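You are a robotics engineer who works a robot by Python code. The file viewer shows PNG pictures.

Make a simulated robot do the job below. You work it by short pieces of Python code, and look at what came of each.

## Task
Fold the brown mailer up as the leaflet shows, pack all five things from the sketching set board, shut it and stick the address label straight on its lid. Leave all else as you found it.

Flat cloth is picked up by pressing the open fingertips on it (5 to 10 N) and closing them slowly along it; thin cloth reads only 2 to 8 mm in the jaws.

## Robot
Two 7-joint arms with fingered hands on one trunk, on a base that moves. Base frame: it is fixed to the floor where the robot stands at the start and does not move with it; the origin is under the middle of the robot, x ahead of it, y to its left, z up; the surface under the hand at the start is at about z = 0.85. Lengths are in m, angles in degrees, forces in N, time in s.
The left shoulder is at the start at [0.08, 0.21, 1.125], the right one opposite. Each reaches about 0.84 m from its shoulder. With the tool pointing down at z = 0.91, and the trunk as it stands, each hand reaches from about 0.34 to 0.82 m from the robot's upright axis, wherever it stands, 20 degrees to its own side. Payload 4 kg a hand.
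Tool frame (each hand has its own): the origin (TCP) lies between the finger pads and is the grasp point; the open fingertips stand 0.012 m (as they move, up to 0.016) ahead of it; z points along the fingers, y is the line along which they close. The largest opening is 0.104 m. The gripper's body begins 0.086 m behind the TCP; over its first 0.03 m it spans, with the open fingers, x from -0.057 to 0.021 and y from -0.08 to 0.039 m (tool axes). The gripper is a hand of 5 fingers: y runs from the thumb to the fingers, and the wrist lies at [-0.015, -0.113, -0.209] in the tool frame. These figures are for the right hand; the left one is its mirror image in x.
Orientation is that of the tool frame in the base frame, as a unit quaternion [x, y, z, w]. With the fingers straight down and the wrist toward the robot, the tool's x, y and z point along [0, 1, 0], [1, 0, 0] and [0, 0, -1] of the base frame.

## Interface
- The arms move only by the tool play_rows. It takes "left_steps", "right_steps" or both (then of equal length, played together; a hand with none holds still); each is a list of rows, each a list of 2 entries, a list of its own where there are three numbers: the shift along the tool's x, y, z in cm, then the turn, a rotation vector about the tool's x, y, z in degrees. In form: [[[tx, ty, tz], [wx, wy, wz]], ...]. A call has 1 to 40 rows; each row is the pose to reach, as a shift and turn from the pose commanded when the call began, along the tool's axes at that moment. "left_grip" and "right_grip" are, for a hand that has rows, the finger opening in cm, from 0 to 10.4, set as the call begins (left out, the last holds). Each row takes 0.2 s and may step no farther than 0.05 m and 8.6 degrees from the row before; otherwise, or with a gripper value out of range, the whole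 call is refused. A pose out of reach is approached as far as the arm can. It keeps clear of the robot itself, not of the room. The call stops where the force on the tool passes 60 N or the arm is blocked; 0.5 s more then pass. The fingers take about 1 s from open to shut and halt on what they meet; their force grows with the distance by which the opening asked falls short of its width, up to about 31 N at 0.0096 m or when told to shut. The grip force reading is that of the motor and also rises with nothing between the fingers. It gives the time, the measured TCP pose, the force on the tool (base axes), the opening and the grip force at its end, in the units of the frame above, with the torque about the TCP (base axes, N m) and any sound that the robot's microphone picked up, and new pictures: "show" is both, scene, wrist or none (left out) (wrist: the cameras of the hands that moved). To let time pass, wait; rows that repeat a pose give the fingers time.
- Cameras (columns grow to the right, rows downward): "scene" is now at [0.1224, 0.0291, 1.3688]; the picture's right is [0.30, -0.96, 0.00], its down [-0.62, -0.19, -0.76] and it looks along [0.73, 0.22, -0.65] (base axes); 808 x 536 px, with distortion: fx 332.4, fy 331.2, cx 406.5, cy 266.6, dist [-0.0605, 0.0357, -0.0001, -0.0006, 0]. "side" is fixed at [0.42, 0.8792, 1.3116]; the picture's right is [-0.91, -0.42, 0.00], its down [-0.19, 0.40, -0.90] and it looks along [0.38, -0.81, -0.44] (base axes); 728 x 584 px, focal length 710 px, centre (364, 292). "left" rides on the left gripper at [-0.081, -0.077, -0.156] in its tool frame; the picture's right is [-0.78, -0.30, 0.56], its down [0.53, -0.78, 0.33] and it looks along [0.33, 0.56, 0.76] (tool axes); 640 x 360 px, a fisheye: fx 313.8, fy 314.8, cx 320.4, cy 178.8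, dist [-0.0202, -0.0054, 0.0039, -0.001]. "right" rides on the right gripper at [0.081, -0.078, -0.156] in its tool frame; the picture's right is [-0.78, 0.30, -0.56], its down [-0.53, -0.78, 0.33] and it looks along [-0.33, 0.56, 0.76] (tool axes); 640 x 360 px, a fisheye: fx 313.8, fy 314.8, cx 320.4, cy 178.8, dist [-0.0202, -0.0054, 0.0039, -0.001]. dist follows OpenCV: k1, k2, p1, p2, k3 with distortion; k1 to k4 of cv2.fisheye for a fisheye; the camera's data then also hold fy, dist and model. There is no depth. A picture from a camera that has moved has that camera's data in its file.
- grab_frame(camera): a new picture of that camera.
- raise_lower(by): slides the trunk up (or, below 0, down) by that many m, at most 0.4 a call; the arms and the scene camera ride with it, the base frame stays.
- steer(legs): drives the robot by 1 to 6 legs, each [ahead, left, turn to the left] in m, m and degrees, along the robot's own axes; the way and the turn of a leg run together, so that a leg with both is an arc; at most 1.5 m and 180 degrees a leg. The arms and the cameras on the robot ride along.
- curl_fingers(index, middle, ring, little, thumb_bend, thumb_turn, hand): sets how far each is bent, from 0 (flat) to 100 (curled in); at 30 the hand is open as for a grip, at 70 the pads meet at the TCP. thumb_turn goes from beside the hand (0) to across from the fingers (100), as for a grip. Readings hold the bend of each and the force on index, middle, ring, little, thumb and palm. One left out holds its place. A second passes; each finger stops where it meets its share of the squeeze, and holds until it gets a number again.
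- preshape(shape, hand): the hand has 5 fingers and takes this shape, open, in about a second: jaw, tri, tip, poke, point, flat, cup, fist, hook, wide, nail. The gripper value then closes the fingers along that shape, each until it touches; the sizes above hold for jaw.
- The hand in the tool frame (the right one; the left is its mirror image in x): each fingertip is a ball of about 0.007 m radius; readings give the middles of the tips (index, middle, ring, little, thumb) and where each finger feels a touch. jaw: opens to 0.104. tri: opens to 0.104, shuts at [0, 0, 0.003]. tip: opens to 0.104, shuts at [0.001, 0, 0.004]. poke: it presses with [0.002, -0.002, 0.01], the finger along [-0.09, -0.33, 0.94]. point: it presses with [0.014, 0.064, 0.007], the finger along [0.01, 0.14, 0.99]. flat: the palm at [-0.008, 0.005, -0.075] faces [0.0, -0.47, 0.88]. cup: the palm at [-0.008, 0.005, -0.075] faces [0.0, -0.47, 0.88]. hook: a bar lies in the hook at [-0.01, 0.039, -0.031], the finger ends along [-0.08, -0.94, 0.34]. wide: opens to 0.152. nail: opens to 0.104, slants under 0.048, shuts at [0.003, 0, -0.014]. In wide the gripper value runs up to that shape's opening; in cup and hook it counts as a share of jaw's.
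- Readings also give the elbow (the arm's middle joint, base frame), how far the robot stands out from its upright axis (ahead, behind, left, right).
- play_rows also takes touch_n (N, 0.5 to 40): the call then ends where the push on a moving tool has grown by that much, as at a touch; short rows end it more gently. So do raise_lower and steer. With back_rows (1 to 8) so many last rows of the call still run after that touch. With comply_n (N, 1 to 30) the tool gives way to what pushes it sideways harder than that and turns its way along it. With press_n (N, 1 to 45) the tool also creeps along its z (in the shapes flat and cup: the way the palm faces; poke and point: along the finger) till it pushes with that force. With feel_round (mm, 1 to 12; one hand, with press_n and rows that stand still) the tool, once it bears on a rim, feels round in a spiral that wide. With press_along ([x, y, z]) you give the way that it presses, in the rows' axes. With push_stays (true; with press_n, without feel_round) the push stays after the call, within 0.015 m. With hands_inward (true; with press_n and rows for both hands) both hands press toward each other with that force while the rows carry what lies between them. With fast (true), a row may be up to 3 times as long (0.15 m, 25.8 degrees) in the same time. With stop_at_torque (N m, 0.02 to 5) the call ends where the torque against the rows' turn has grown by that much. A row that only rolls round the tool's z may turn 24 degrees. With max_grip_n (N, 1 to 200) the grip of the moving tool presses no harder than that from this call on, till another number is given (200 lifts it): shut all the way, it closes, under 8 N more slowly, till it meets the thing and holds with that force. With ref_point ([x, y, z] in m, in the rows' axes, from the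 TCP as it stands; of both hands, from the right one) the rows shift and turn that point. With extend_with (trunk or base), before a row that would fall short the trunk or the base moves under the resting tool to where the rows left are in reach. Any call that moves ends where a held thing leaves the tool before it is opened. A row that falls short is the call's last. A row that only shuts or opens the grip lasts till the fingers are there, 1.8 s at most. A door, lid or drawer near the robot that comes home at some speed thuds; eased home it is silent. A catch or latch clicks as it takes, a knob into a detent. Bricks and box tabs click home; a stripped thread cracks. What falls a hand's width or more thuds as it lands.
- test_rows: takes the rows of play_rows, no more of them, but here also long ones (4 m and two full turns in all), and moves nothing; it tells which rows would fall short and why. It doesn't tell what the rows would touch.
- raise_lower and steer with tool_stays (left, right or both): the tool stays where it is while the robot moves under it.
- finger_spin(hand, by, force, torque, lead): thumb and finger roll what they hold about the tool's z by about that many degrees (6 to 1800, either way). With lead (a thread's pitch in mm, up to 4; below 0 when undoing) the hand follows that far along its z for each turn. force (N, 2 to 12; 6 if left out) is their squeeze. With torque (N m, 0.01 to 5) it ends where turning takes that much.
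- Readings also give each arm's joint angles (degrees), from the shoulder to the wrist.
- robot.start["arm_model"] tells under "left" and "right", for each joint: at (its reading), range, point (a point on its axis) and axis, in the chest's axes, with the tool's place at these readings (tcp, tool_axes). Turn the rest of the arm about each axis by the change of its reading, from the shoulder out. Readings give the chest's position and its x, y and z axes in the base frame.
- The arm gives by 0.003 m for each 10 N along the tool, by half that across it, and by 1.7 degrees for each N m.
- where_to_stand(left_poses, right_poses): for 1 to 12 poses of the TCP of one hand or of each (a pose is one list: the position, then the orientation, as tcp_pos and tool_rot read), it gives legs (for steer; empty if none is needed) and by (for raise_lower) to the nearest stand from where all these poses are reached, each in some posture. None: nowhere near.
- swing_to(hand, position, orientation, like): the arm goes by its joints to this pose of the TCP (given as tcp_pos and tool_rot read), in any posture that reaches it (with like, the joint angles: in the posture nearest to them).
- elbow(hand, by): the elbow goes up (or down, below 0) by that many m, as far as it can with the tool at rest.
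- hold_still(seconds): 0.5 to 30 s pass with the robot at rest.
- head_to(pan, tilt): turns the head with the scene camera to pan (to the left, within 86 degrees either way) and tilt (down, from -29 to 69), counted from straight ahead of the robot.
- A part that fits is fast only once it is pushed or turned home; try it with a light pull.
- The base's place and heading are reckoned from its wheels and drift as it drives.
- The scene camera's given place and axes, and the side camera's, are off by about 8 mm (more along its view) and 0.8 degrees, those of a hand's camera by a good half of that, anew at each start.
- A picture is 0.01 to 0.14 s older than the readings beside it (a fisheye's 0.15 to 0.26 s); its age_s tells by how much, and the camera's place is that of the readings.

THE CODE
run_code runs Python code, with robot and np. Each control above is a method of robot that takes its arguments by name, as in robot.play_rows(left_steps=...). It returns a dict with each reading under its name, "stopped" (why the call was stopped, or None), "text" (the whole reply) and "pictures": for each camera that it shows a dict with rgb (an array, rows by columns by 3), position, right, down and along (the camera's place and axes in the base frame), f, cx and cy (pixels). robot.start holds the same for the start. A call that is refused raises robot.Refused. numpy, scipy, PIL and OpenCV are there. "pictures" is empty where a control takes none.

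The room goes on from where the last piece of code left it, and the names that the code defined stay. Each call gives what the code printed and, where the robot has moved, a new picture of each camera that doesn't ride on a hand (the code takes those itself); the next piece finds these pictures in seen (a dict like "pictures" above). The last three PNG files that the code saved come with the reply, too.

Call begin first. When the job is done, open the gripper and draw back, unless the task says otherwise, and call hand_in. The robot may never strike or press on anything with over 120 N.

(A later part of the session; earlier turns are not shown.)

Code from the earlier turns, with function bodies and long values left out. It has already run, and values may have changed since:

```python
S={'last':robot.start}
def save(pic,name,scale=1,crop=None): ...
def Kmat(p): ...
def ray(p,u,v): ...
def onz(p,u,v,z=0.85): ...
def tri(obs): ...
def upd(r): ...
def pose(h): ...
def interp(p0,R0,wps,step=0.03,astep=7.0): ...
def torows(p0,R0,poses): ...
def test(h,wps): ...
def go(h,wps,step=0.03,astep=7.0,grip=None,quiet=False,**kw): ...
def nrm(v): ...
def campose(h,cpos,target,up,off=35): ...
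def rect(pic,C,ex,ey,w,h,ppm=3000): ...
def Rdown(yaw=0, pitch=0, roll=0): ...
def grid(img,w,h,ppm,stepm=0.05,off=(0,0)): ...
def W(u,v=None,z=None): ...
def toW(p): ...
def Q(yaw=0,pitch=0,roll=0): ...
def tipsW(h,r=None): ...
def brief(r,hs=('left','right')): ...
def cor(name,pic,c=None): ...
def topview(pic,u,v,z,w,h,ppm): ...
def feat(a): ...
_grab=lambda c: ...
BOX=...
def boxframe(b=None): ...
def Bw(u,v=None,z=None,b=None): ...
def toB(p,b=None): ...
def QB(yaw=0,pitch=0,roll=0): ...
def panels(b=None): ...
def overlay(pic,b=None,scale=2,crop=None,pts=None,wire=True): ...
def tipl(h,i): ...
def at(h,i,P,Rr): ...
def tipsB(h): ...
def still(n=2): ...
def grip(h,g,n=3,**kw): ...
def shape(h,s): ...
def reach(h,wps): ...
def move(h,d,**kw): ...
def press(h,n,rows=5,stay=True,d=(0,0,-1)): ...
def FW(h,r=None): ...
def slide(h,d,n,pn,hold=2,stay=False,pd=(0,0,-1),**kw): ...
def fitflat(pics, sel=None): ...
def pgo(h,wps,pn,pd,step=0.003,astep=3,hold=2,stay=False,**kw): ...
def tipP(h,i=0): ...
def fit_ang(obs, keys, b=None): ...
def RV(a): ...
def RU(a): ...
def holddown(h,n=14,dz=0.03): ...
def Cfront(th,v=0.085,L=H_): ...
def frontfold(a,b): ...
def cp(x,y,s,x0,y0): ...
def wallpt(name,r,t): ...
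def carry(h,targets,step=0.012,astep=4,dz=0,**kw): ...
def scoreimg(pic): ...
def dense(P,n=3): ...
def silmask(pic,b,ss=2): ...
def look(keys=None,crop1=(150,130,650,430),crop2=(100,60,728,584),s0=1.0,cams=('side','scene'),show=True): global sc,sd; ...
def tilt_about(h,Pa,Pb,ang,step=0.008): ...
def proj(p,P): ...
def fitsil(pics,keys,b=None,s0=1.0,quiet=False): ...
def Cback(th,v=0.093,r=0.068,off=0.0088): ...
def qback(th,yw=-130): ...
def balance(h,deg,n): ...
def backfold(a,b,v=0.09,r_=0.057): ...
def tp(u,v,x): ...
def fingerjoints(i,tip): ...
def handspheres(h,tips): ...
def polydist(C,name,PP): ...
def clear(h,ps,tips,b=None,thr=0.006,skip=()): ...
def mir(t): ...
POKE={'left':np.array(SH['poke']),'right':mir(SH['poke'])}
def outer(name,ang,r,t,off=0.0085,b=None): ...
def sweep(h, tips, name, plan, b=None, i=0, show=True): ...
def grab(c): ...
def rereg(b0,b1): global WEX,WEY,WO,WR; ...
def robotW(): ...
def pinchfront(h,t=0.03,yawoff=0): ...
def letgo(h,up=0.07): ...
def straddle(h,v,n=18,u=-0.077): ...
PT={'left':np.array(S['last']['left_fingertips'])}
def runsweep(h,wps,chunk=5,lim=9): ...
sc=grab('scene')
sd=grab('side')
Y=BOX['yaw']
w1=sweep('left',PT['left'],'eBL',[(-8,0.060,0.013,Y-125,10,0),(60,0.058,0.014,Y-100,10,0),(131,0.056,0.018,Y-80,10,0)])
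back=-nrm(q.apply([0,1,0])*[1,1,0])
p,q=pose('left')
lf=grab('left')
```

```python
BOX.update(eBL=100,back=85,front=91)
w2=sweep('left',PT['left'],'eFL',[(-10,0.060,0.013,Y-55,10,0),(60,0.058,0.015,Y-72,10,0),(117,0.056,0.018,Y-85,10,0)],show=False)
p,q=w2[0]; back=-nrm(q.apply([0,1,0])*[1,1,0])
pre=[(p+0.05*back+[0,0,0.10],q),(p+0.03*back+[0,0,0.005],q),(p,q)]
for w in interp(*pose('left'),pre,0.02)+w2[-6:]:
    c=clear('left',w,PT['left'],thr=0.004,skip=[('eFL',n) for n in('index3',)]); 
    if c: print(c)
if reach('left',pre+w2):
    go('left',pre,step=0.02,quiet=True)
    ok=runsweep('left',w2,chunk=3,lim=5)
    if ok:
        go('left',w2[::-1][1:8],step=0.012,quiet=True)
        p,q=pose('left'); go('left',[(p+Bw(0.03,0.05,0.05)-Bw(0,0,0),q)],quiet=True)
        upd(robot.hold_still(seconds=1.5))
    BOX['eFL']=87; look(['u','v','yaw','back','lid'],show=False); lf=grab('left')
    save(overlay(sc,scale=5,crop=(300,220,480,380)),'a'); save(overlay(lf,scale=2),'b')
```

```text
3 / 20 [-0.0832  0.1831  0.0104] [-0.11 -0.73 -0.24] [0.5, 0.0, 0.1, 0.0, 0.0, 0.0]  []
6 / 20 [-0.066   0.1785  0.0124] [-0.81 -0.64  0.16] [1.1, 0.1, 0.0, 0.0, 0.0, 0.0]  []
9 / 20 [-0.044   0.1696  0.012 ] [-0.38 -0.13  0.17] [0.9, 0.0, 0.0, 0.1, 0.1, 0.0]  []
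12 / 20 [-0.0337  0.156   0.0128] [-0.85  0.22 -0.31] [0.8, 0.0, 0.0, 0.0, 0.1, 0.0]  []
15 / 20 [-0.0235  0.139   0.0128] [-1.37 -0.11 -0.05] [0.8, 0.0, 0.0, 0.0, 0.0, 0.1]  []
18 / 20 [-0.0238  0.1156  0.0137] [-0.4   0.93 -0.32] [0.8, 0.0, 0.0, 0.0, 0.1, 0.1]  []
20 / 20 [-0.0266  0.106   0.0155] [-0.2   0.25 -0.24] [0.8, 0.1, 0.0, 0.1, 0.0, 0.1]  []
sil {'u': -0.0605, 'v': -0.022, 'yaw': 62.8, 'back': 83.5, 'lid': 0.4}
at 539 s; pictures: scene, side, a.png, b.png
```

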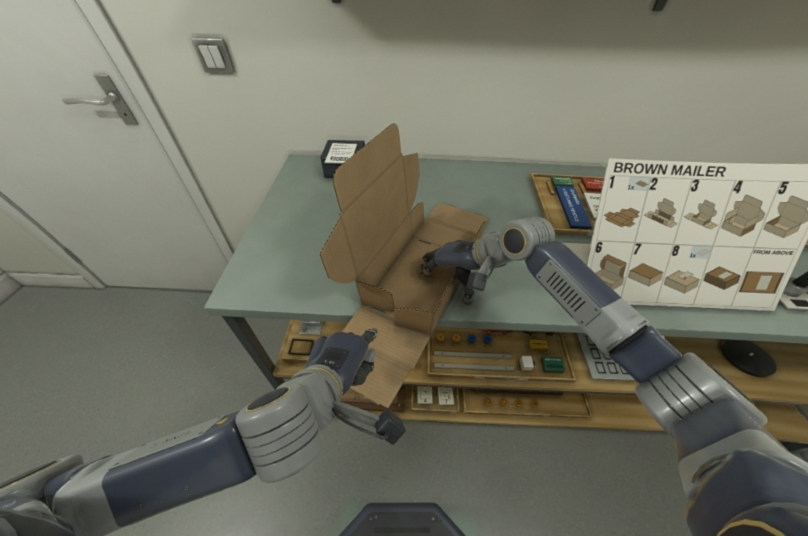

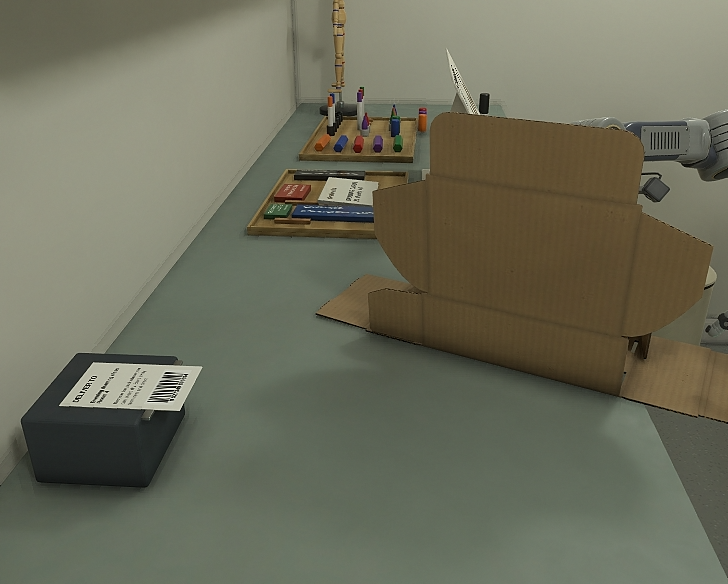

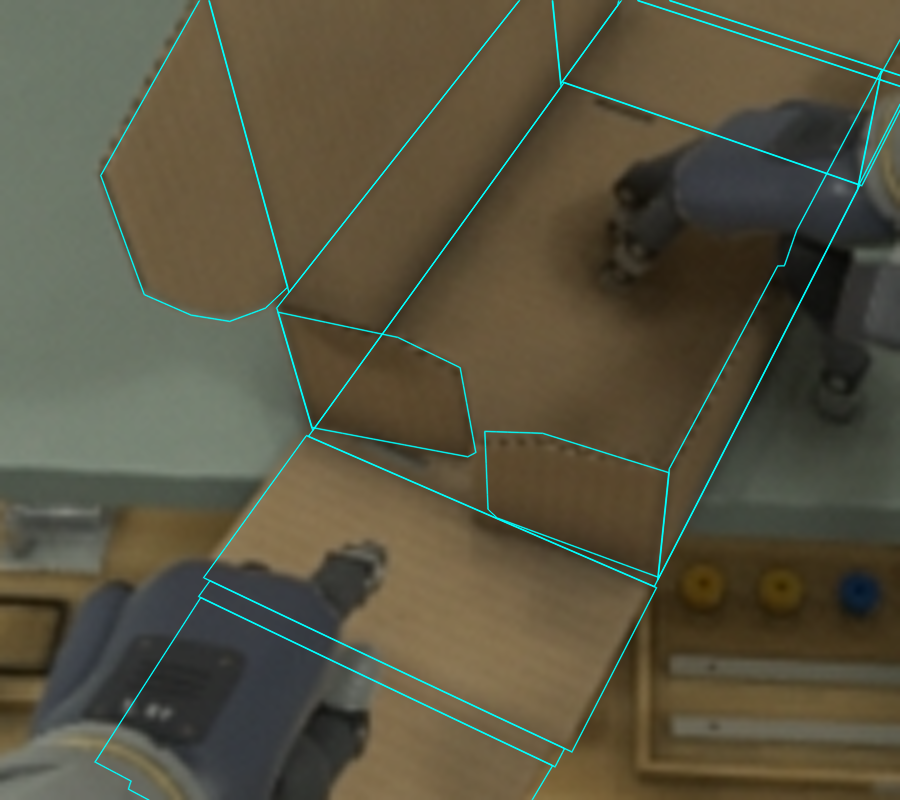

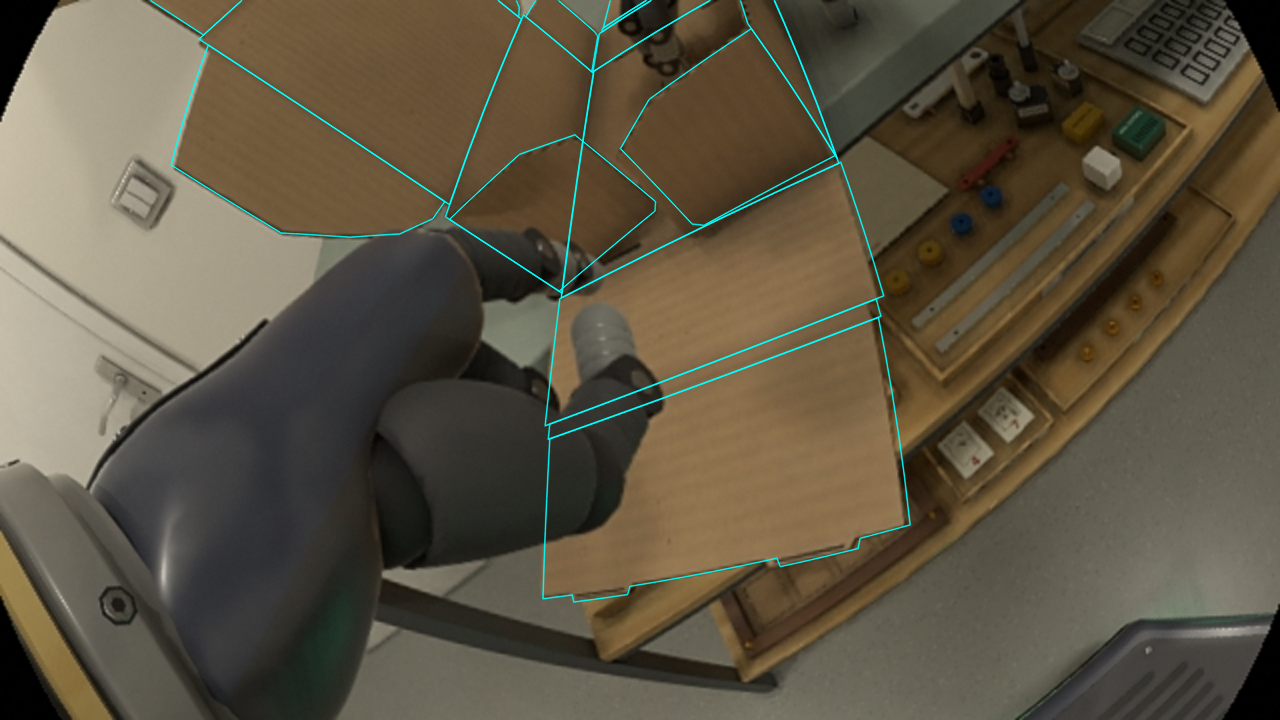

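```python
BOX.update(eFL=84,eBL=99,back=84)
go('left',[(W(-0.28,0.30,0.16),Q(-20,15))],step=0.03,quiet=True)
move('right',[0,0,0.11],step=0.015,quiet=True)
pinchfront('right',0.015,2)
carry('right',[(-0.03,0.02,50),(-0.01,0.05,0)])
look(['u','v','yaw'],s0=2,show=False)
letgo('right')
go('right',[(W(-0.28,-0.27,0.16),Q(20,15))],step=0.03,quiet=True)
look(['u','v','yaw','back'],s0=1,crop1=(200,60,650,460),crop2=(150,40,728,480))
```

```text
pinch [15.2, 4.1, 1.9, 0.9, 21.9, 0.1]
t=558.4 stop=None
 right: tcpW=[-0.0902  0.064   0.0558] F=[-0.6 -1.2  1.3] w=0.0 ff=[15.4, 4.3, 1.4, 1.9, 23.3, 0.1] q=[2, 60, -67, 74, 22, -81, 59] elW=[-0.33 -0.22  0.2 ]
sil {'u': -0.0115, 'v': 0.046, 'yaw': -1.5}
sil {'u': -0.012, 'v': 0.046, 'yaw': -1.7, 'back': 84.0}
at 571 s; pictures: scene, side, a.png, b.png
```

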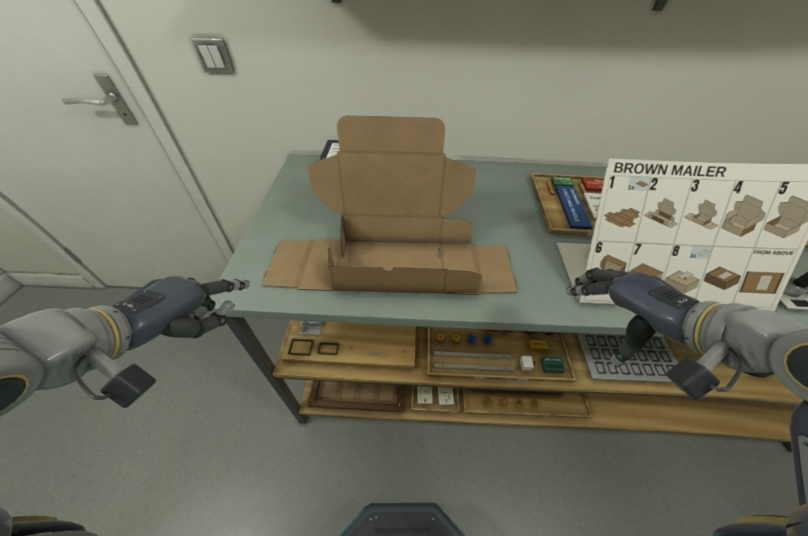

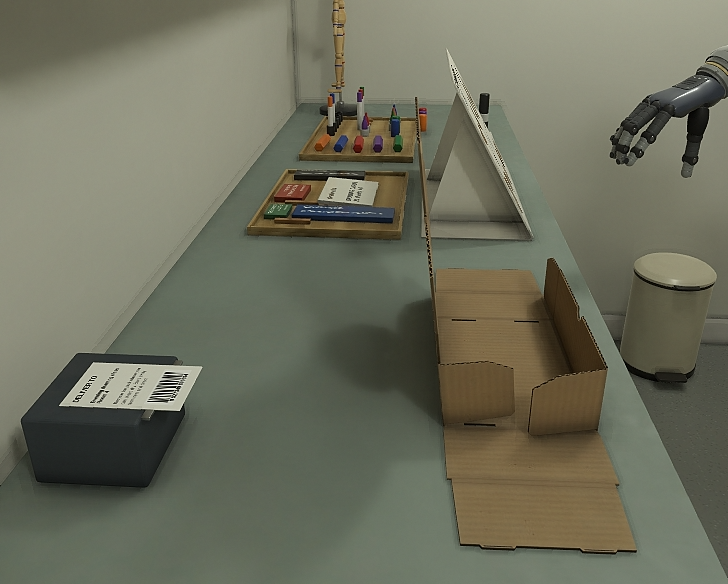

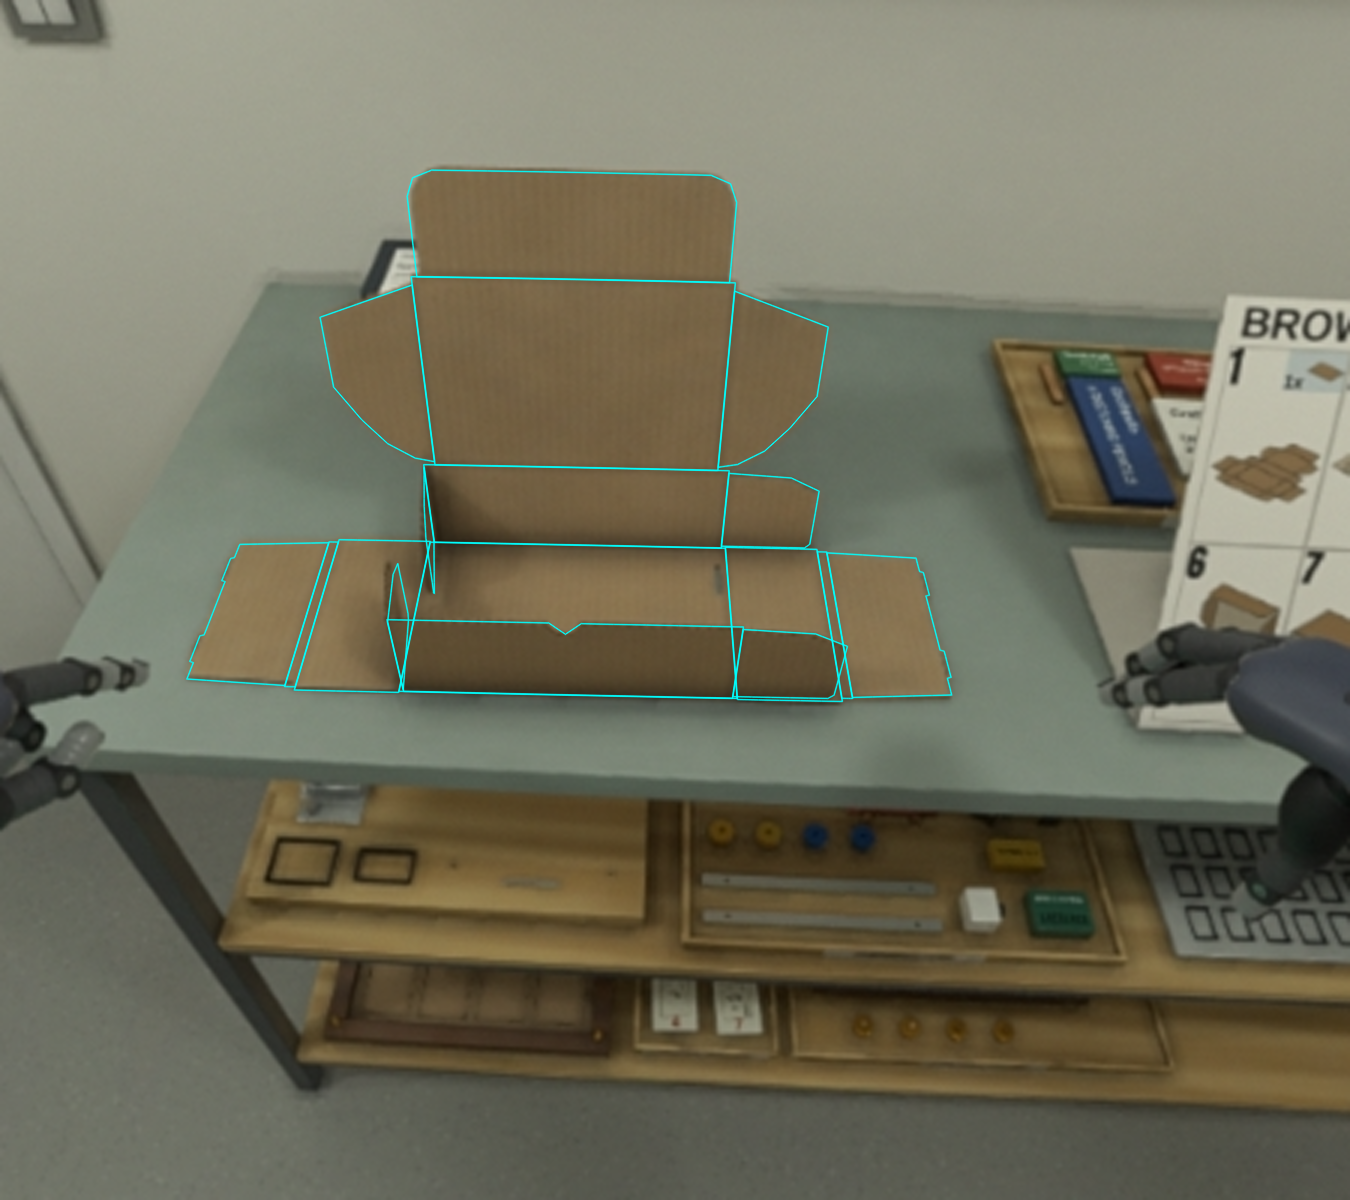

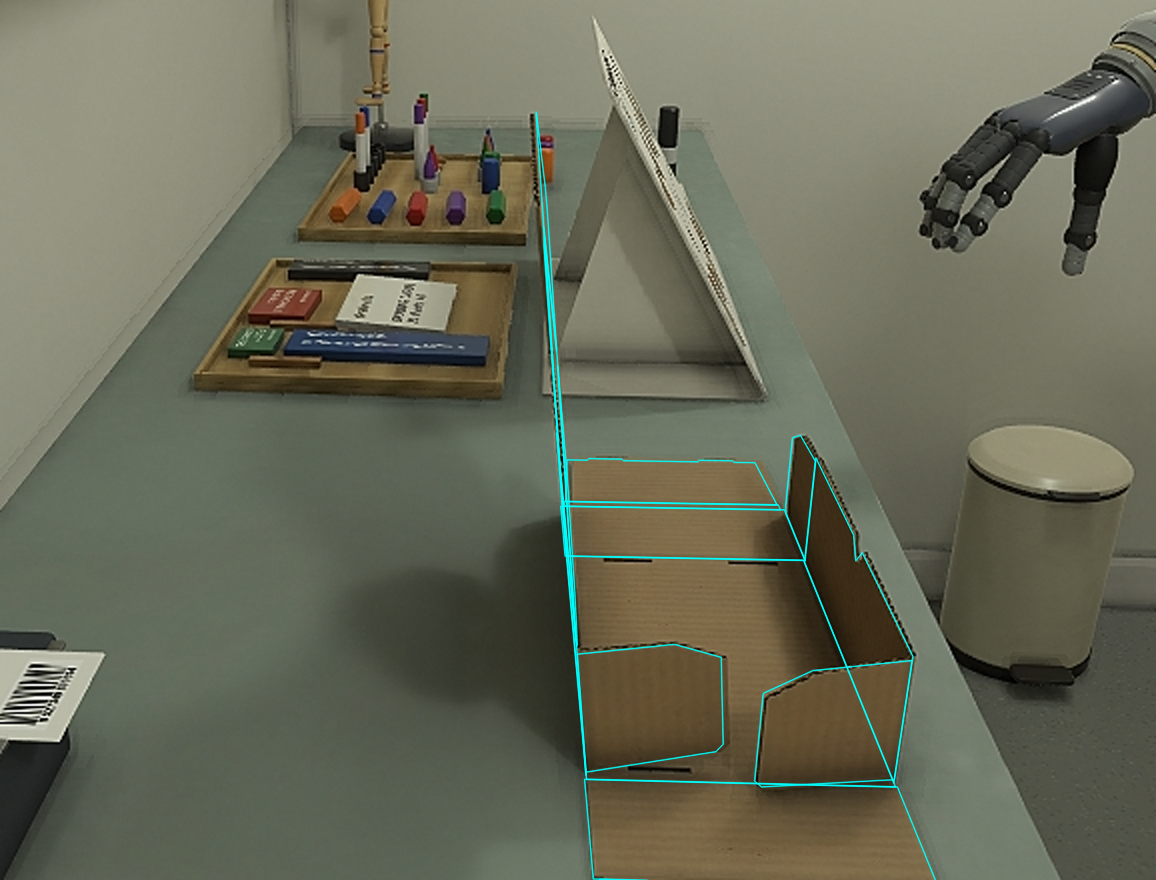

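```python
import inspect
print(PT, POKE)
look(None,crop1=(200,60,650,460), crop2=(150,40,728,480))
```

```text
{'left': array([[-0.0085,  0.074 , -0.0054],
       [ 0.0087, -0.007 , -0.0576],
       [ 0.0251, -0.0104, -0.0631],
       [ 0.0374, -0.0099, -0.0668],
       [-0.0185,  0.0298, -0.0269]]), 'right': array([[ 0.0085,  0.074 , -0.0054],
       [-0.0087, -0.007 , -0.0576],
       [-0.0251, -0.0104, -0.0631],
       [-0.0374, -0.0099, -0.0668],
       [ 0.0185,  0.0298, -0.0269]])} {'left': array([[-0.0016,  0.0029,  0.0034],
       [ 0.0085, -0.0034, -0.0451],
       [ 0.0253, -0.0063, -0.0518],
       [ 0.0377, -0.0079, -0.0566],
       [-0.0108,  0.0016, -0.0391]]), 'right': array([[ 0.0016,  0.0029,  0.0034],
       [-0.0085, -0.0034, -0.0451],
       [-0.0253, -0.0063, -0.0518],
       [-0.0377, -0.0079, -0.0566],
       [ 0.0108,  0.0016, -0.0391]])}
at 571 s; pictures: a.png, b.png
```

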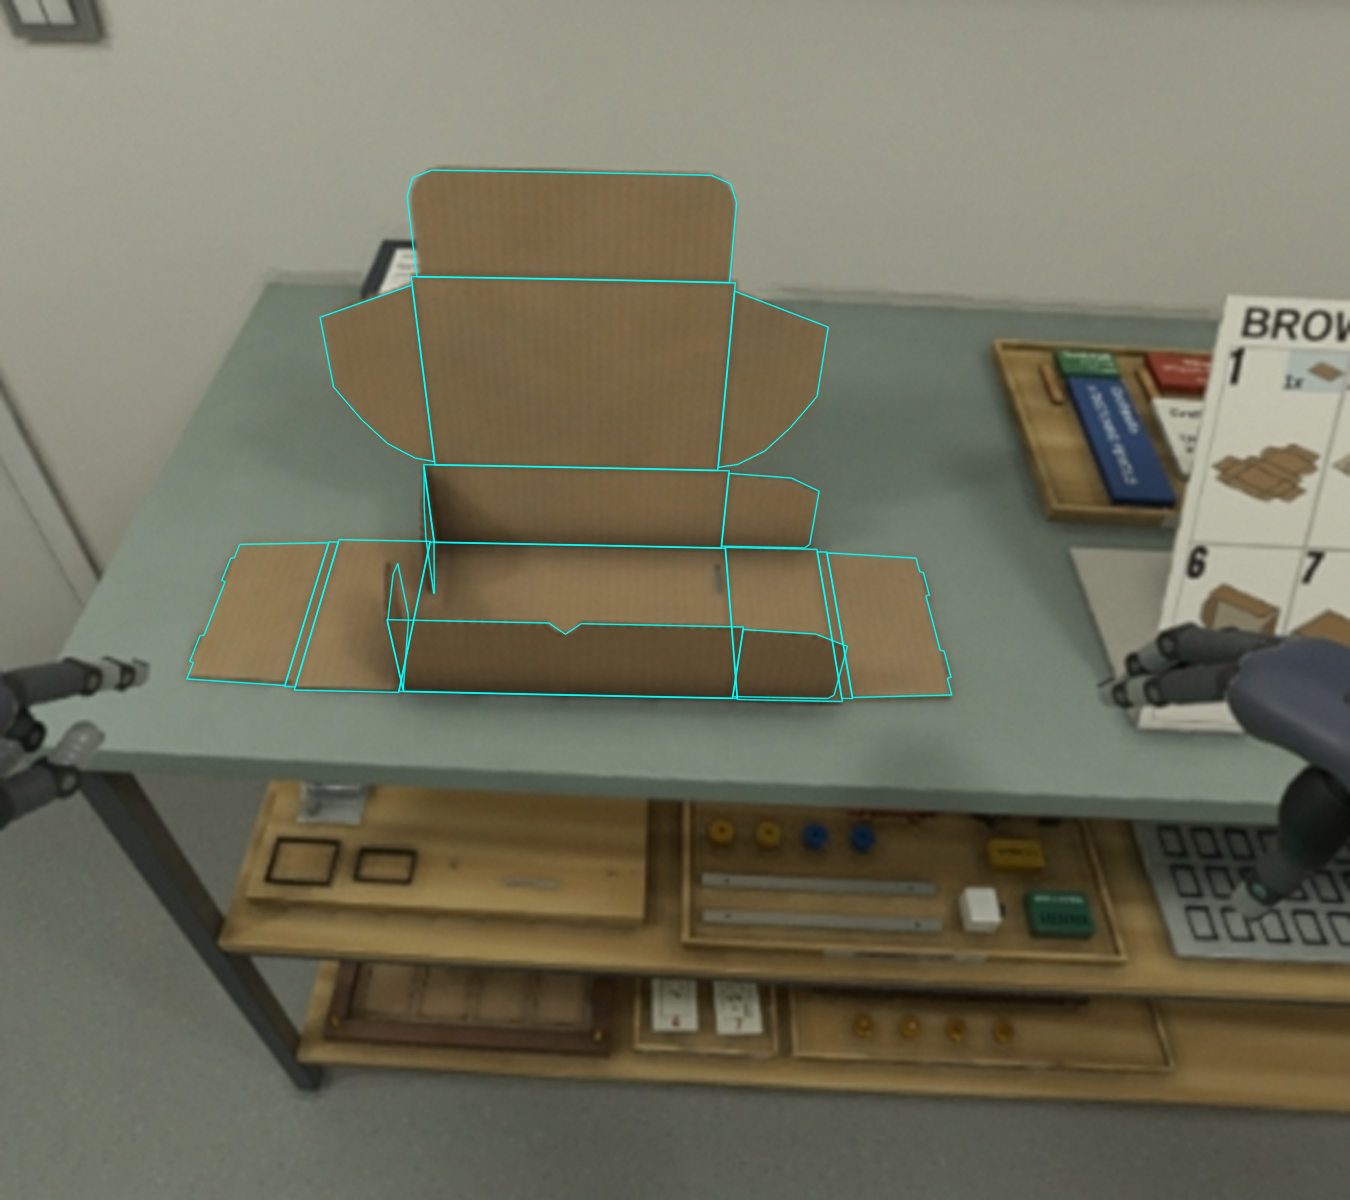

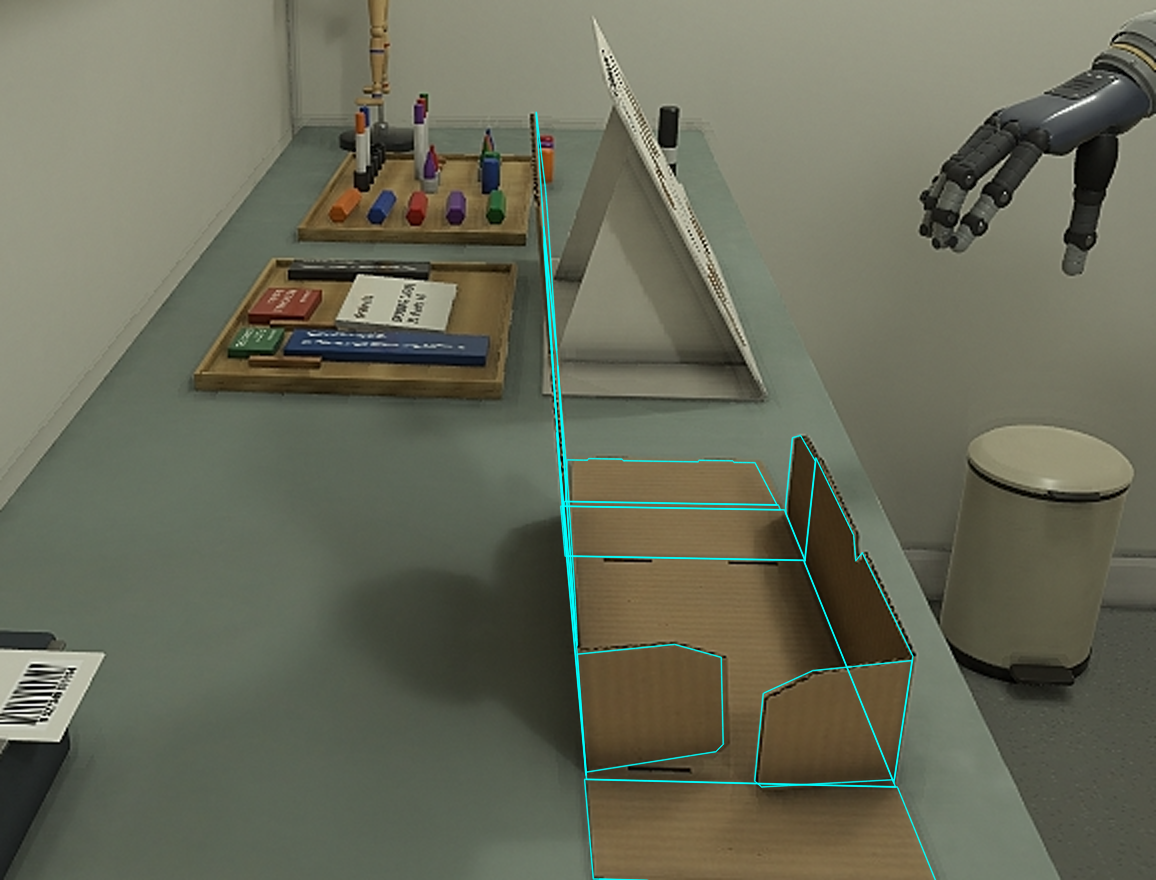

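```python
h='left'
shape(h,'jaw'); brief(S['last'])
print(toW(pose(h)[0]))
move(h,[0,0,0.03],quiet=True)
go(h,[(Bw(-0.10,0.0,0.19),QB(0,0))],step=0.04)
pinchfront('left',-0.015,-2); brief(S['last'],('left',))
look(None,crop1=(200,60,650,460), crop2=(150,40,728,480))
```

```text
t=571.5 stop=None
 left: tcpW=[-0.2794  0.2964  0.1571] F=[0.2 0.3 0.5] w=0.0979 ff=[0.1, 0.1, 0.0, 0.1, 0.1, 0.0] q=[106, 102, -104, 133, 75, -21, 18] elW=[-0.67  0.51  0.43]
 right: tcpW=[-0.2777 -0.2712  0.1601] F=[ 0.4  0.  -0.4] w=0.098 ff=[0.0, 0.0, 0.1, 0.1, 0.1, 0.0] q=[101, 40, -68, 129, 67, -82, -12] elW=[-0.64 -0.37  0.12]
[-0.2794  0.2964  0.1571]
t=575.7 stop=None
 left: tcpW=[-0.1131  0.0492  0.1941] F=[ 0.3 -1.  -0.3] w=0.1029 ff=[0.0, 0.0, 0.0, 0.1, 0.1, 0.0] q=[22, 101, -90, 92, 66, -76, 73] elW=[-0.31  0.36  0.41]
pinch [15.4, 3.5, 3.7, 0.6, 23.0, 0.0]
t=583.4 stop=None
 left: tcpW=[-0.0917  0.0316  0.0556] F=[ 0.3 -0.3  0. ] w=0.0 ff=[15.4, 3.5, 3.7, 0.6, 23.0, 0.0] q=[17, 85, -103, 83, 49, -64, 77] elW=[-0.3   0.33  0.34]
at 583 s; pictures: scene, side, a.png, b.png
```

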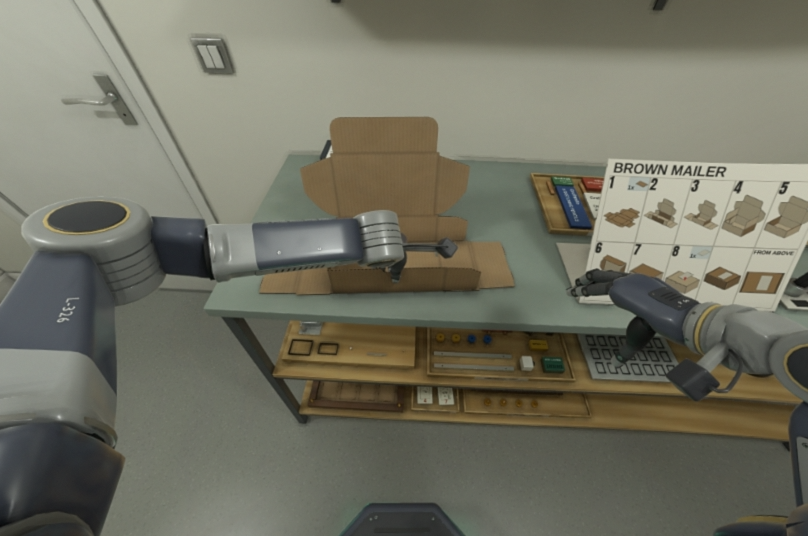

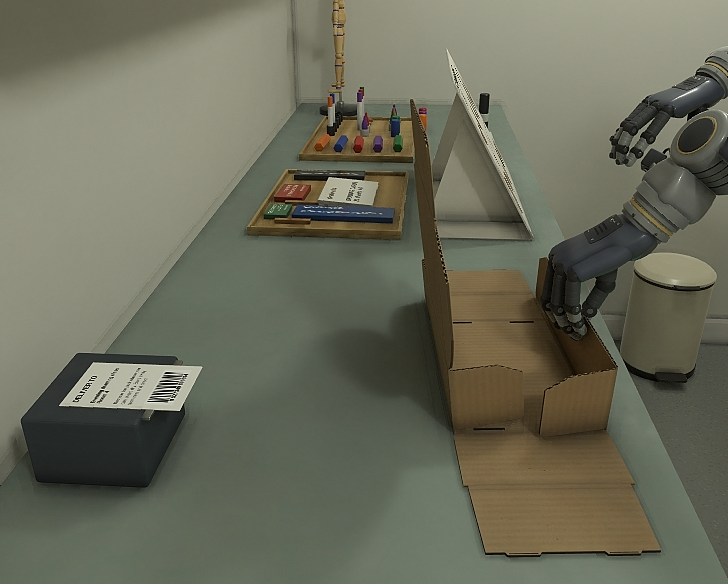

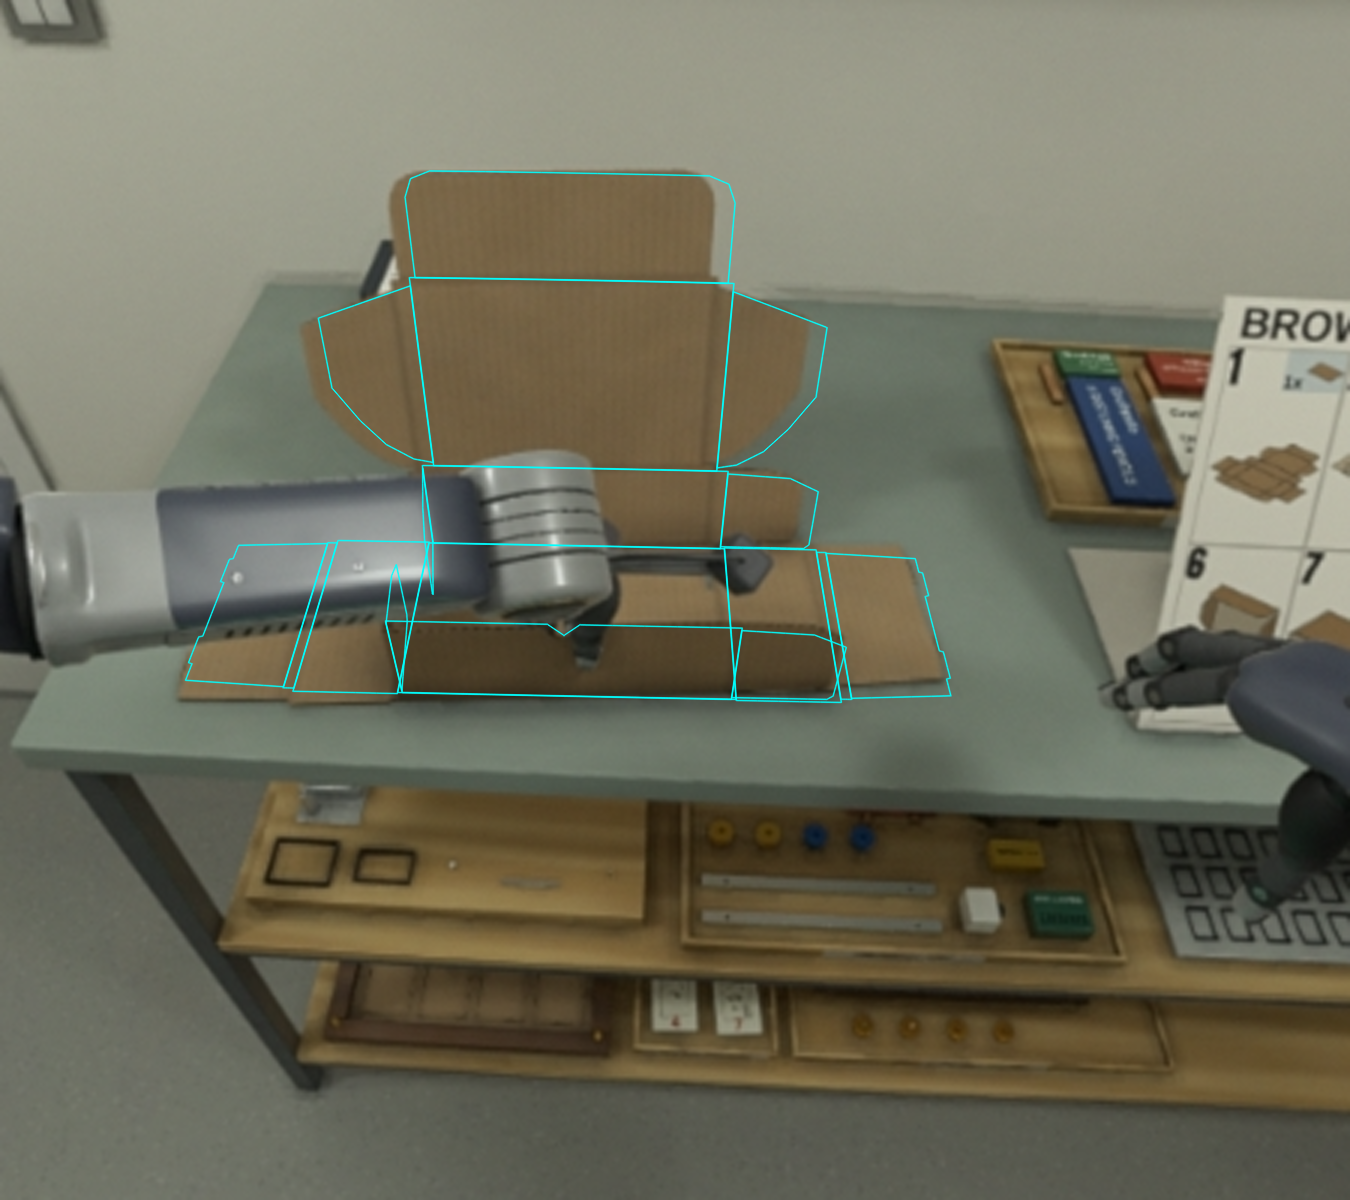

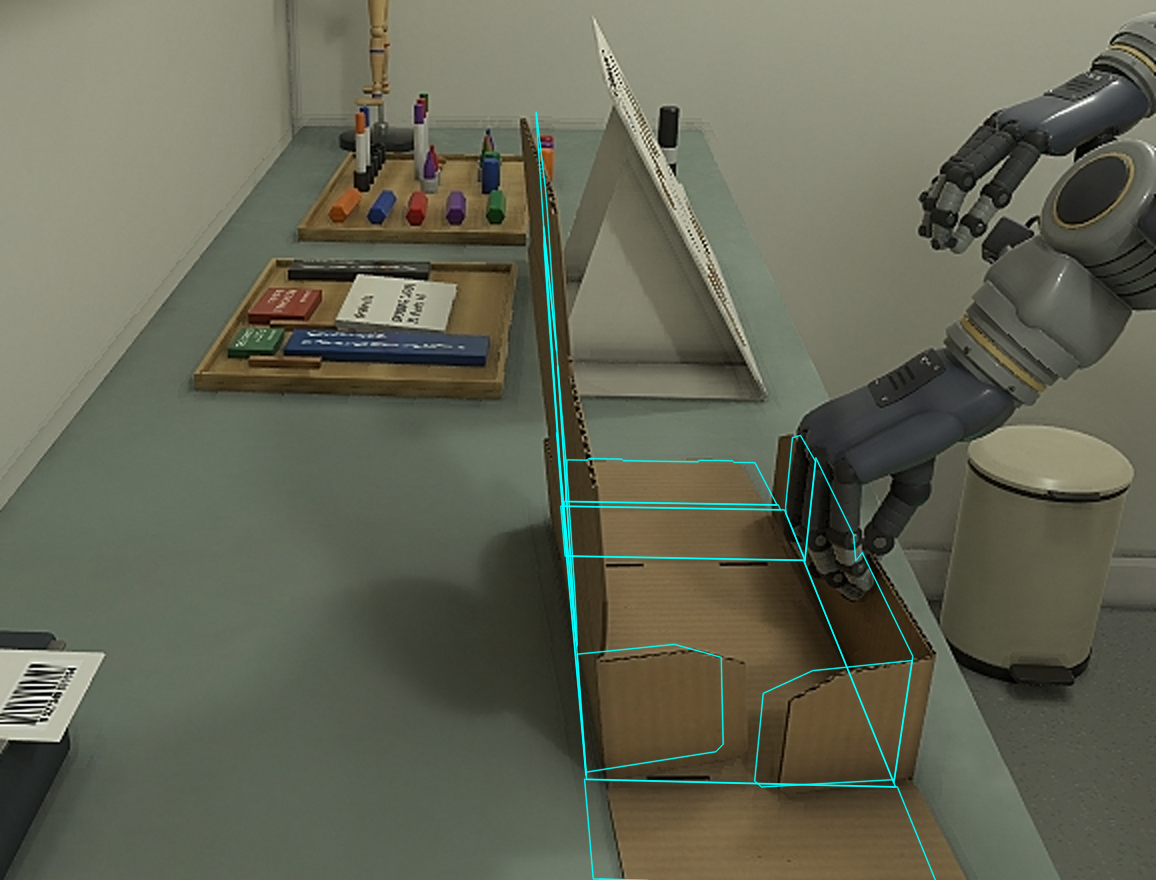

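```python
fitsil([sd,sc],['u','v','yaw'])
r=carry('left',[(-0.02,0.06,-30),(-0.06,0.07,-62)])
look(['u','v','yaw'],crop1=(200,60,650,460), crop2=(150,40,728,480),s0=2)
```

```text
sil {'u': -0.0145, 'v': 0.0505, 'yaw': 1.7}
t=587.9 stop=None
 left: tcpW=[-0.1091  0.1314  0.0567] F=[-0.1  0.3 -0.2] w=0.0 ff=[18.8, 3.6, 1.8, 0.1, 24.2, 0.0] q=[41, 80, -97, 76, 105, -50, -40] elW=[-0.37  0.43  0.31]
sil {'u': -0.0545, 'v': 0.076, 'yaw': -55.6}
at 588 s; pictures: scene, side, a.png, b.png
```

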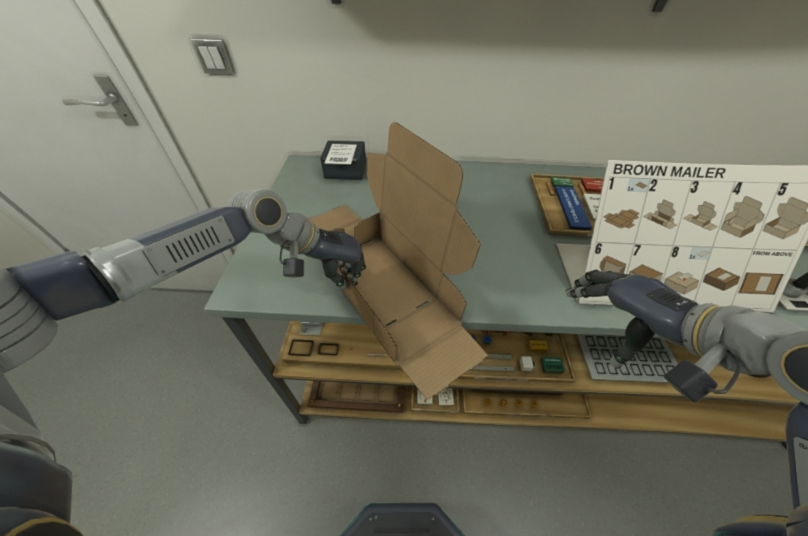

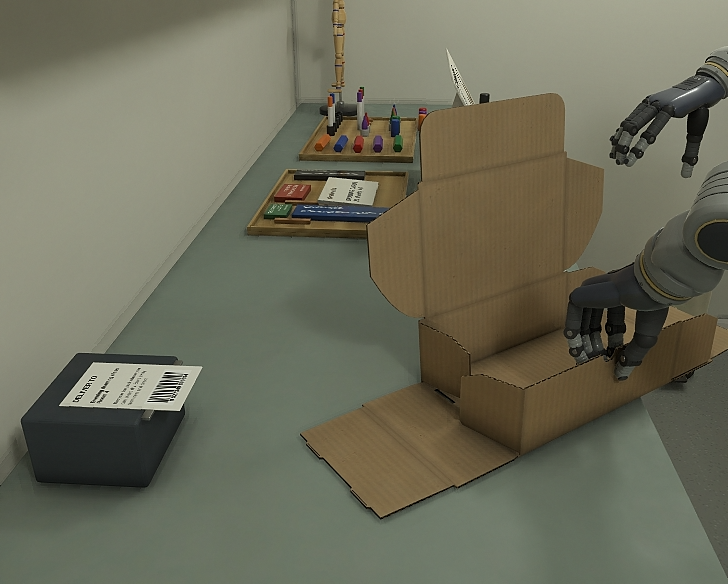

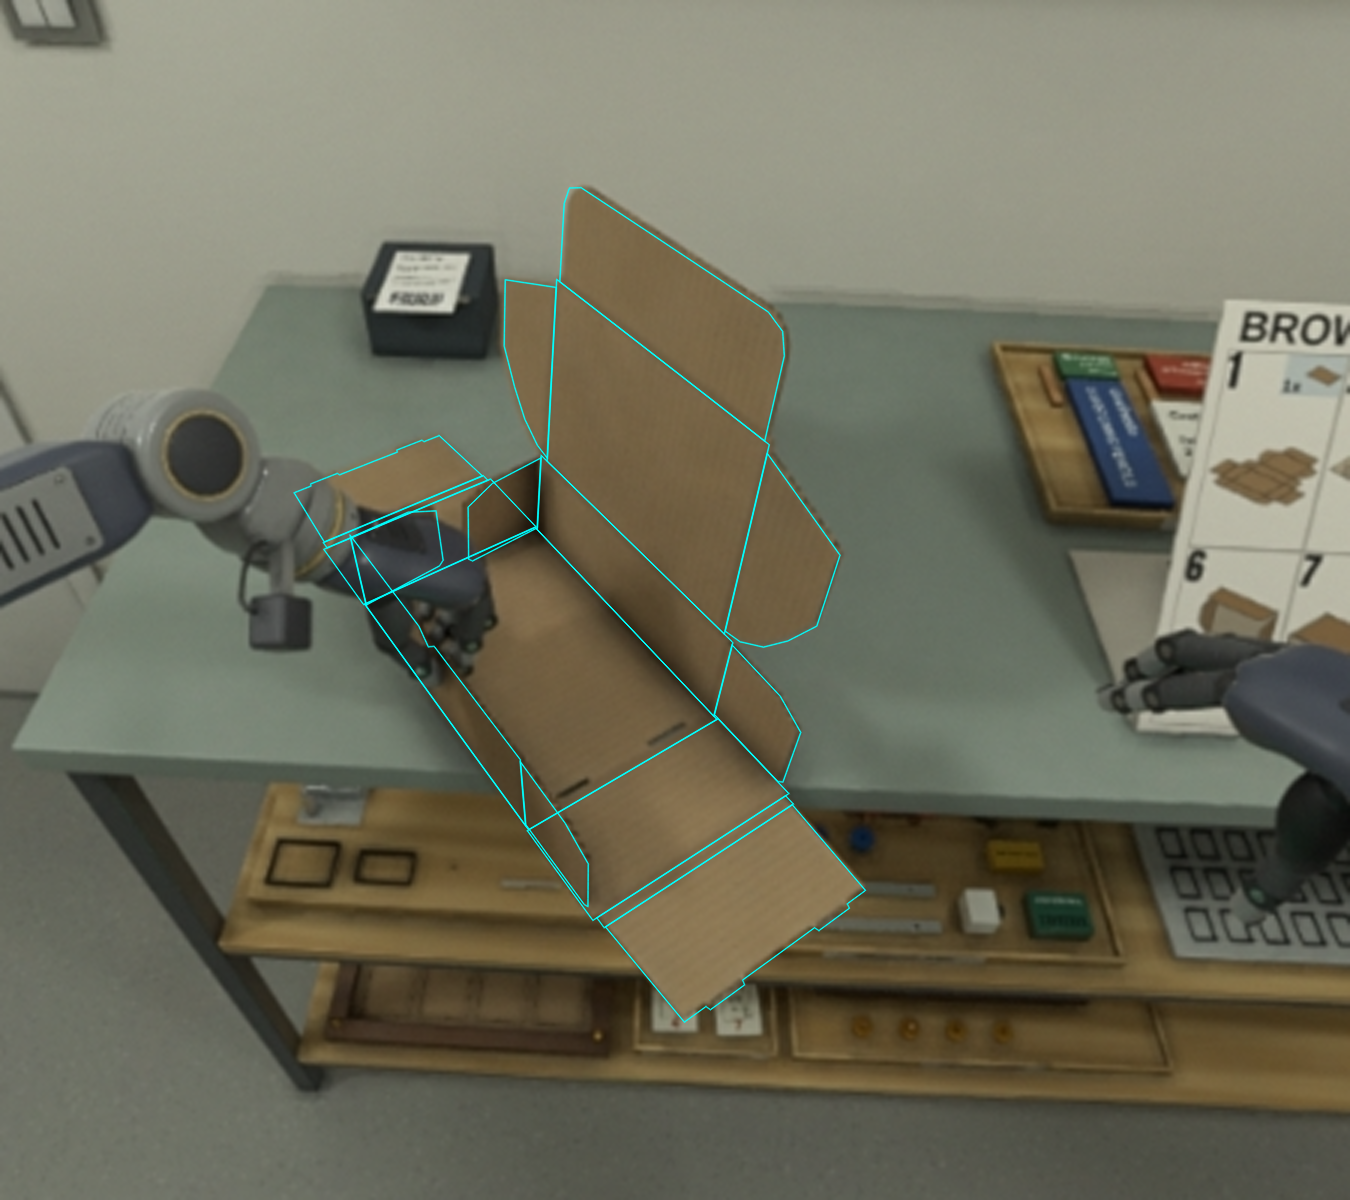

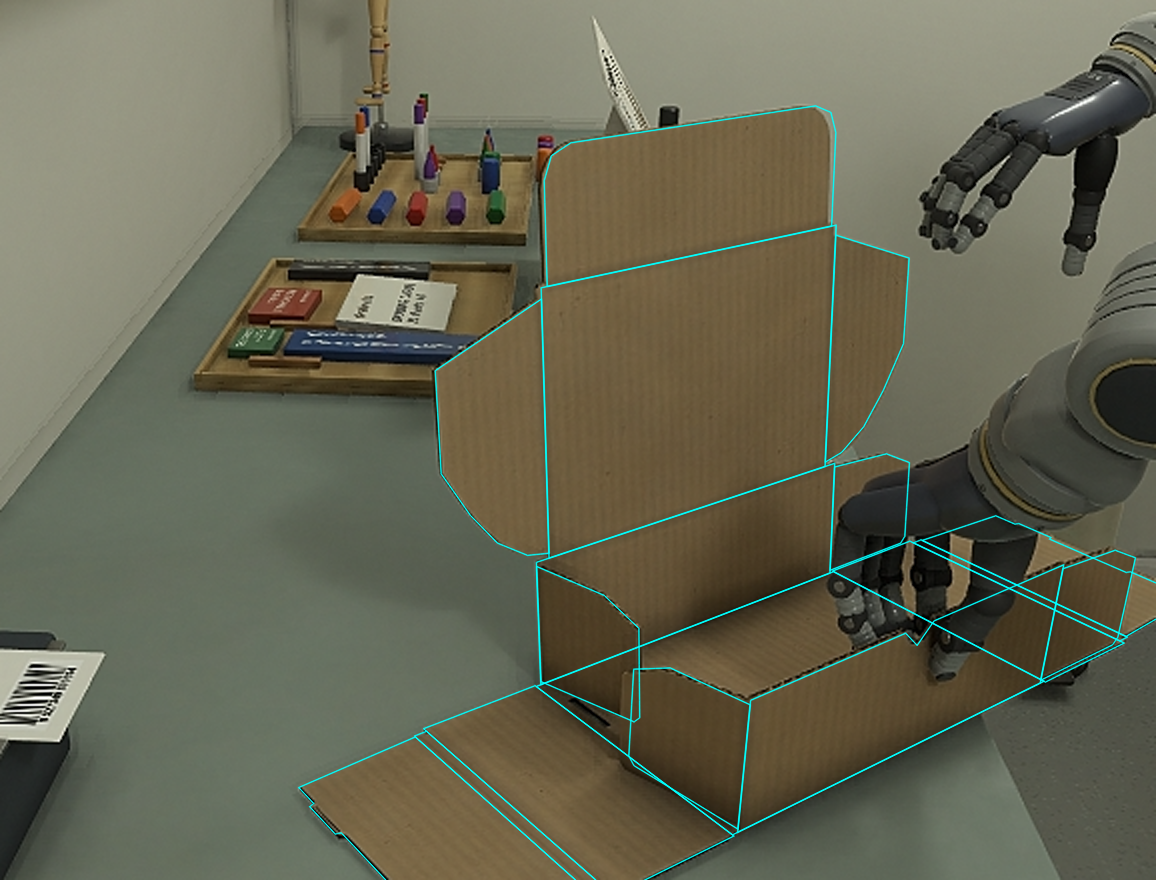

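```python
r=carry('left',[(-0.055,0.06,-63)])
letgo('left')
look(['u','v','yaw'],crop1=(200,60,650,460), crop2=(150,40,728,480),s0=1,show=False)
straddle('left',0.015); brief(S['last'],('left',))
look(['u','v','yaw','back'],crop1=(200,60,650,460), crop2=(150,40,728,480),s0=1)
Y=BOX['yaw']
h='right'
shape(h,'point'); r=upd(robot.curl_fingers(index=16,hand=h)); print(r['right_fingertips'])
wB=sweep(h,PT[h],'eBR',[(-8,.06,.013,Y+125,10,0),(60,.058,.014,Y+100,10,0),(117,.056,.018,Y+80,10,0)])
print(reach(h,[wB[0],wB[len(wB)//2],wB[-1]]))
wF=sweep(h,PT[h],'eFR',[(-10,.06,.013,Y+55,10,0),(60,.058,.015,Y+72,10,0),(117,.056,.018,Y+85,10,0)],b={**BOX,'eBR':88})
print(reach(h,[wF[0],wF[len(wF)//2],wF[-1]]))
```

```text
t=588.7 stop=None
 left: tcpW=[-0.1029  0.1201  0.0575] F=[0.1 0.6 0.5] w=0.0 ff=[19.0, 3.3, 1.6, 0.1, 24.1, 0.0] q=[37, 78, -94, 70, 108, -56, -50] elW=[-0.36  0.42  0.3 ]
sil {'u': -0.055, 'v': 0.0605, 'yaw': -62.6}
hold left [-1.62  2.02 12.33] [0.0, 18.3, 0.0, 0.1, 0.0, 0.0] [None, [0.0078, 0.0616, 0.0112], None, None, None]
[[-0.0188  0.0094  0.0099]
 [-0.0185  0.026   0.0091]
 [-0.0186  0.0434  0.0135]
 [-0.0205  0.0586  0.0321]
 [-0.1355  0.0154  0.0077]]
t=606.7 stop=None
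 left: tcpW=[-0.0765  0.1359  0.012 ] F=[-3.4  3.7 18.5] w=0.0956 ff=[0.0, 18.3, 0.0, 0.1, 0.0, 0.0] q=[37, 74, -97, 66, 104, -46, -45] elW=[-0.36  0.42  0.28]
sil {'u': -0.0555, 'v': 0.062, 'yaw': -63.0, 'back': 82.9}
[[0.008, 0.0763, -0.0059], [-0.0093, -0.007, -0.0565], [-0.0251, -0.0094, -0.0626], [-0.0366, -0.0098, -0.0665], [0.0177, 0.0308, -0.0258]]
-8 ['table/index3:5']
-1 ['eBR/index2:5']
6 ['eBR/index2:4', 'sR/index3:5']
13 ['eBR/index2:5', 'sR/index3:5']
20 ['eBR/index2:6']
True
3 ['eFR/index2:5', 'sR/index3:5']
10 ['eFR/index2:5', 'sR/index3:5']
17 ['sR/index3:5']
23 ['sR/index3:5']
30 ['sR/index3:5']
37 ['sR/index3:5']
43 ['sR/index3:5']
50 ['sR/index3:6']
57 ['sR/index3:6']
64 ['sR/index3:6']
True
at 613 s; pictures: scene, side, a.png, b.png
```

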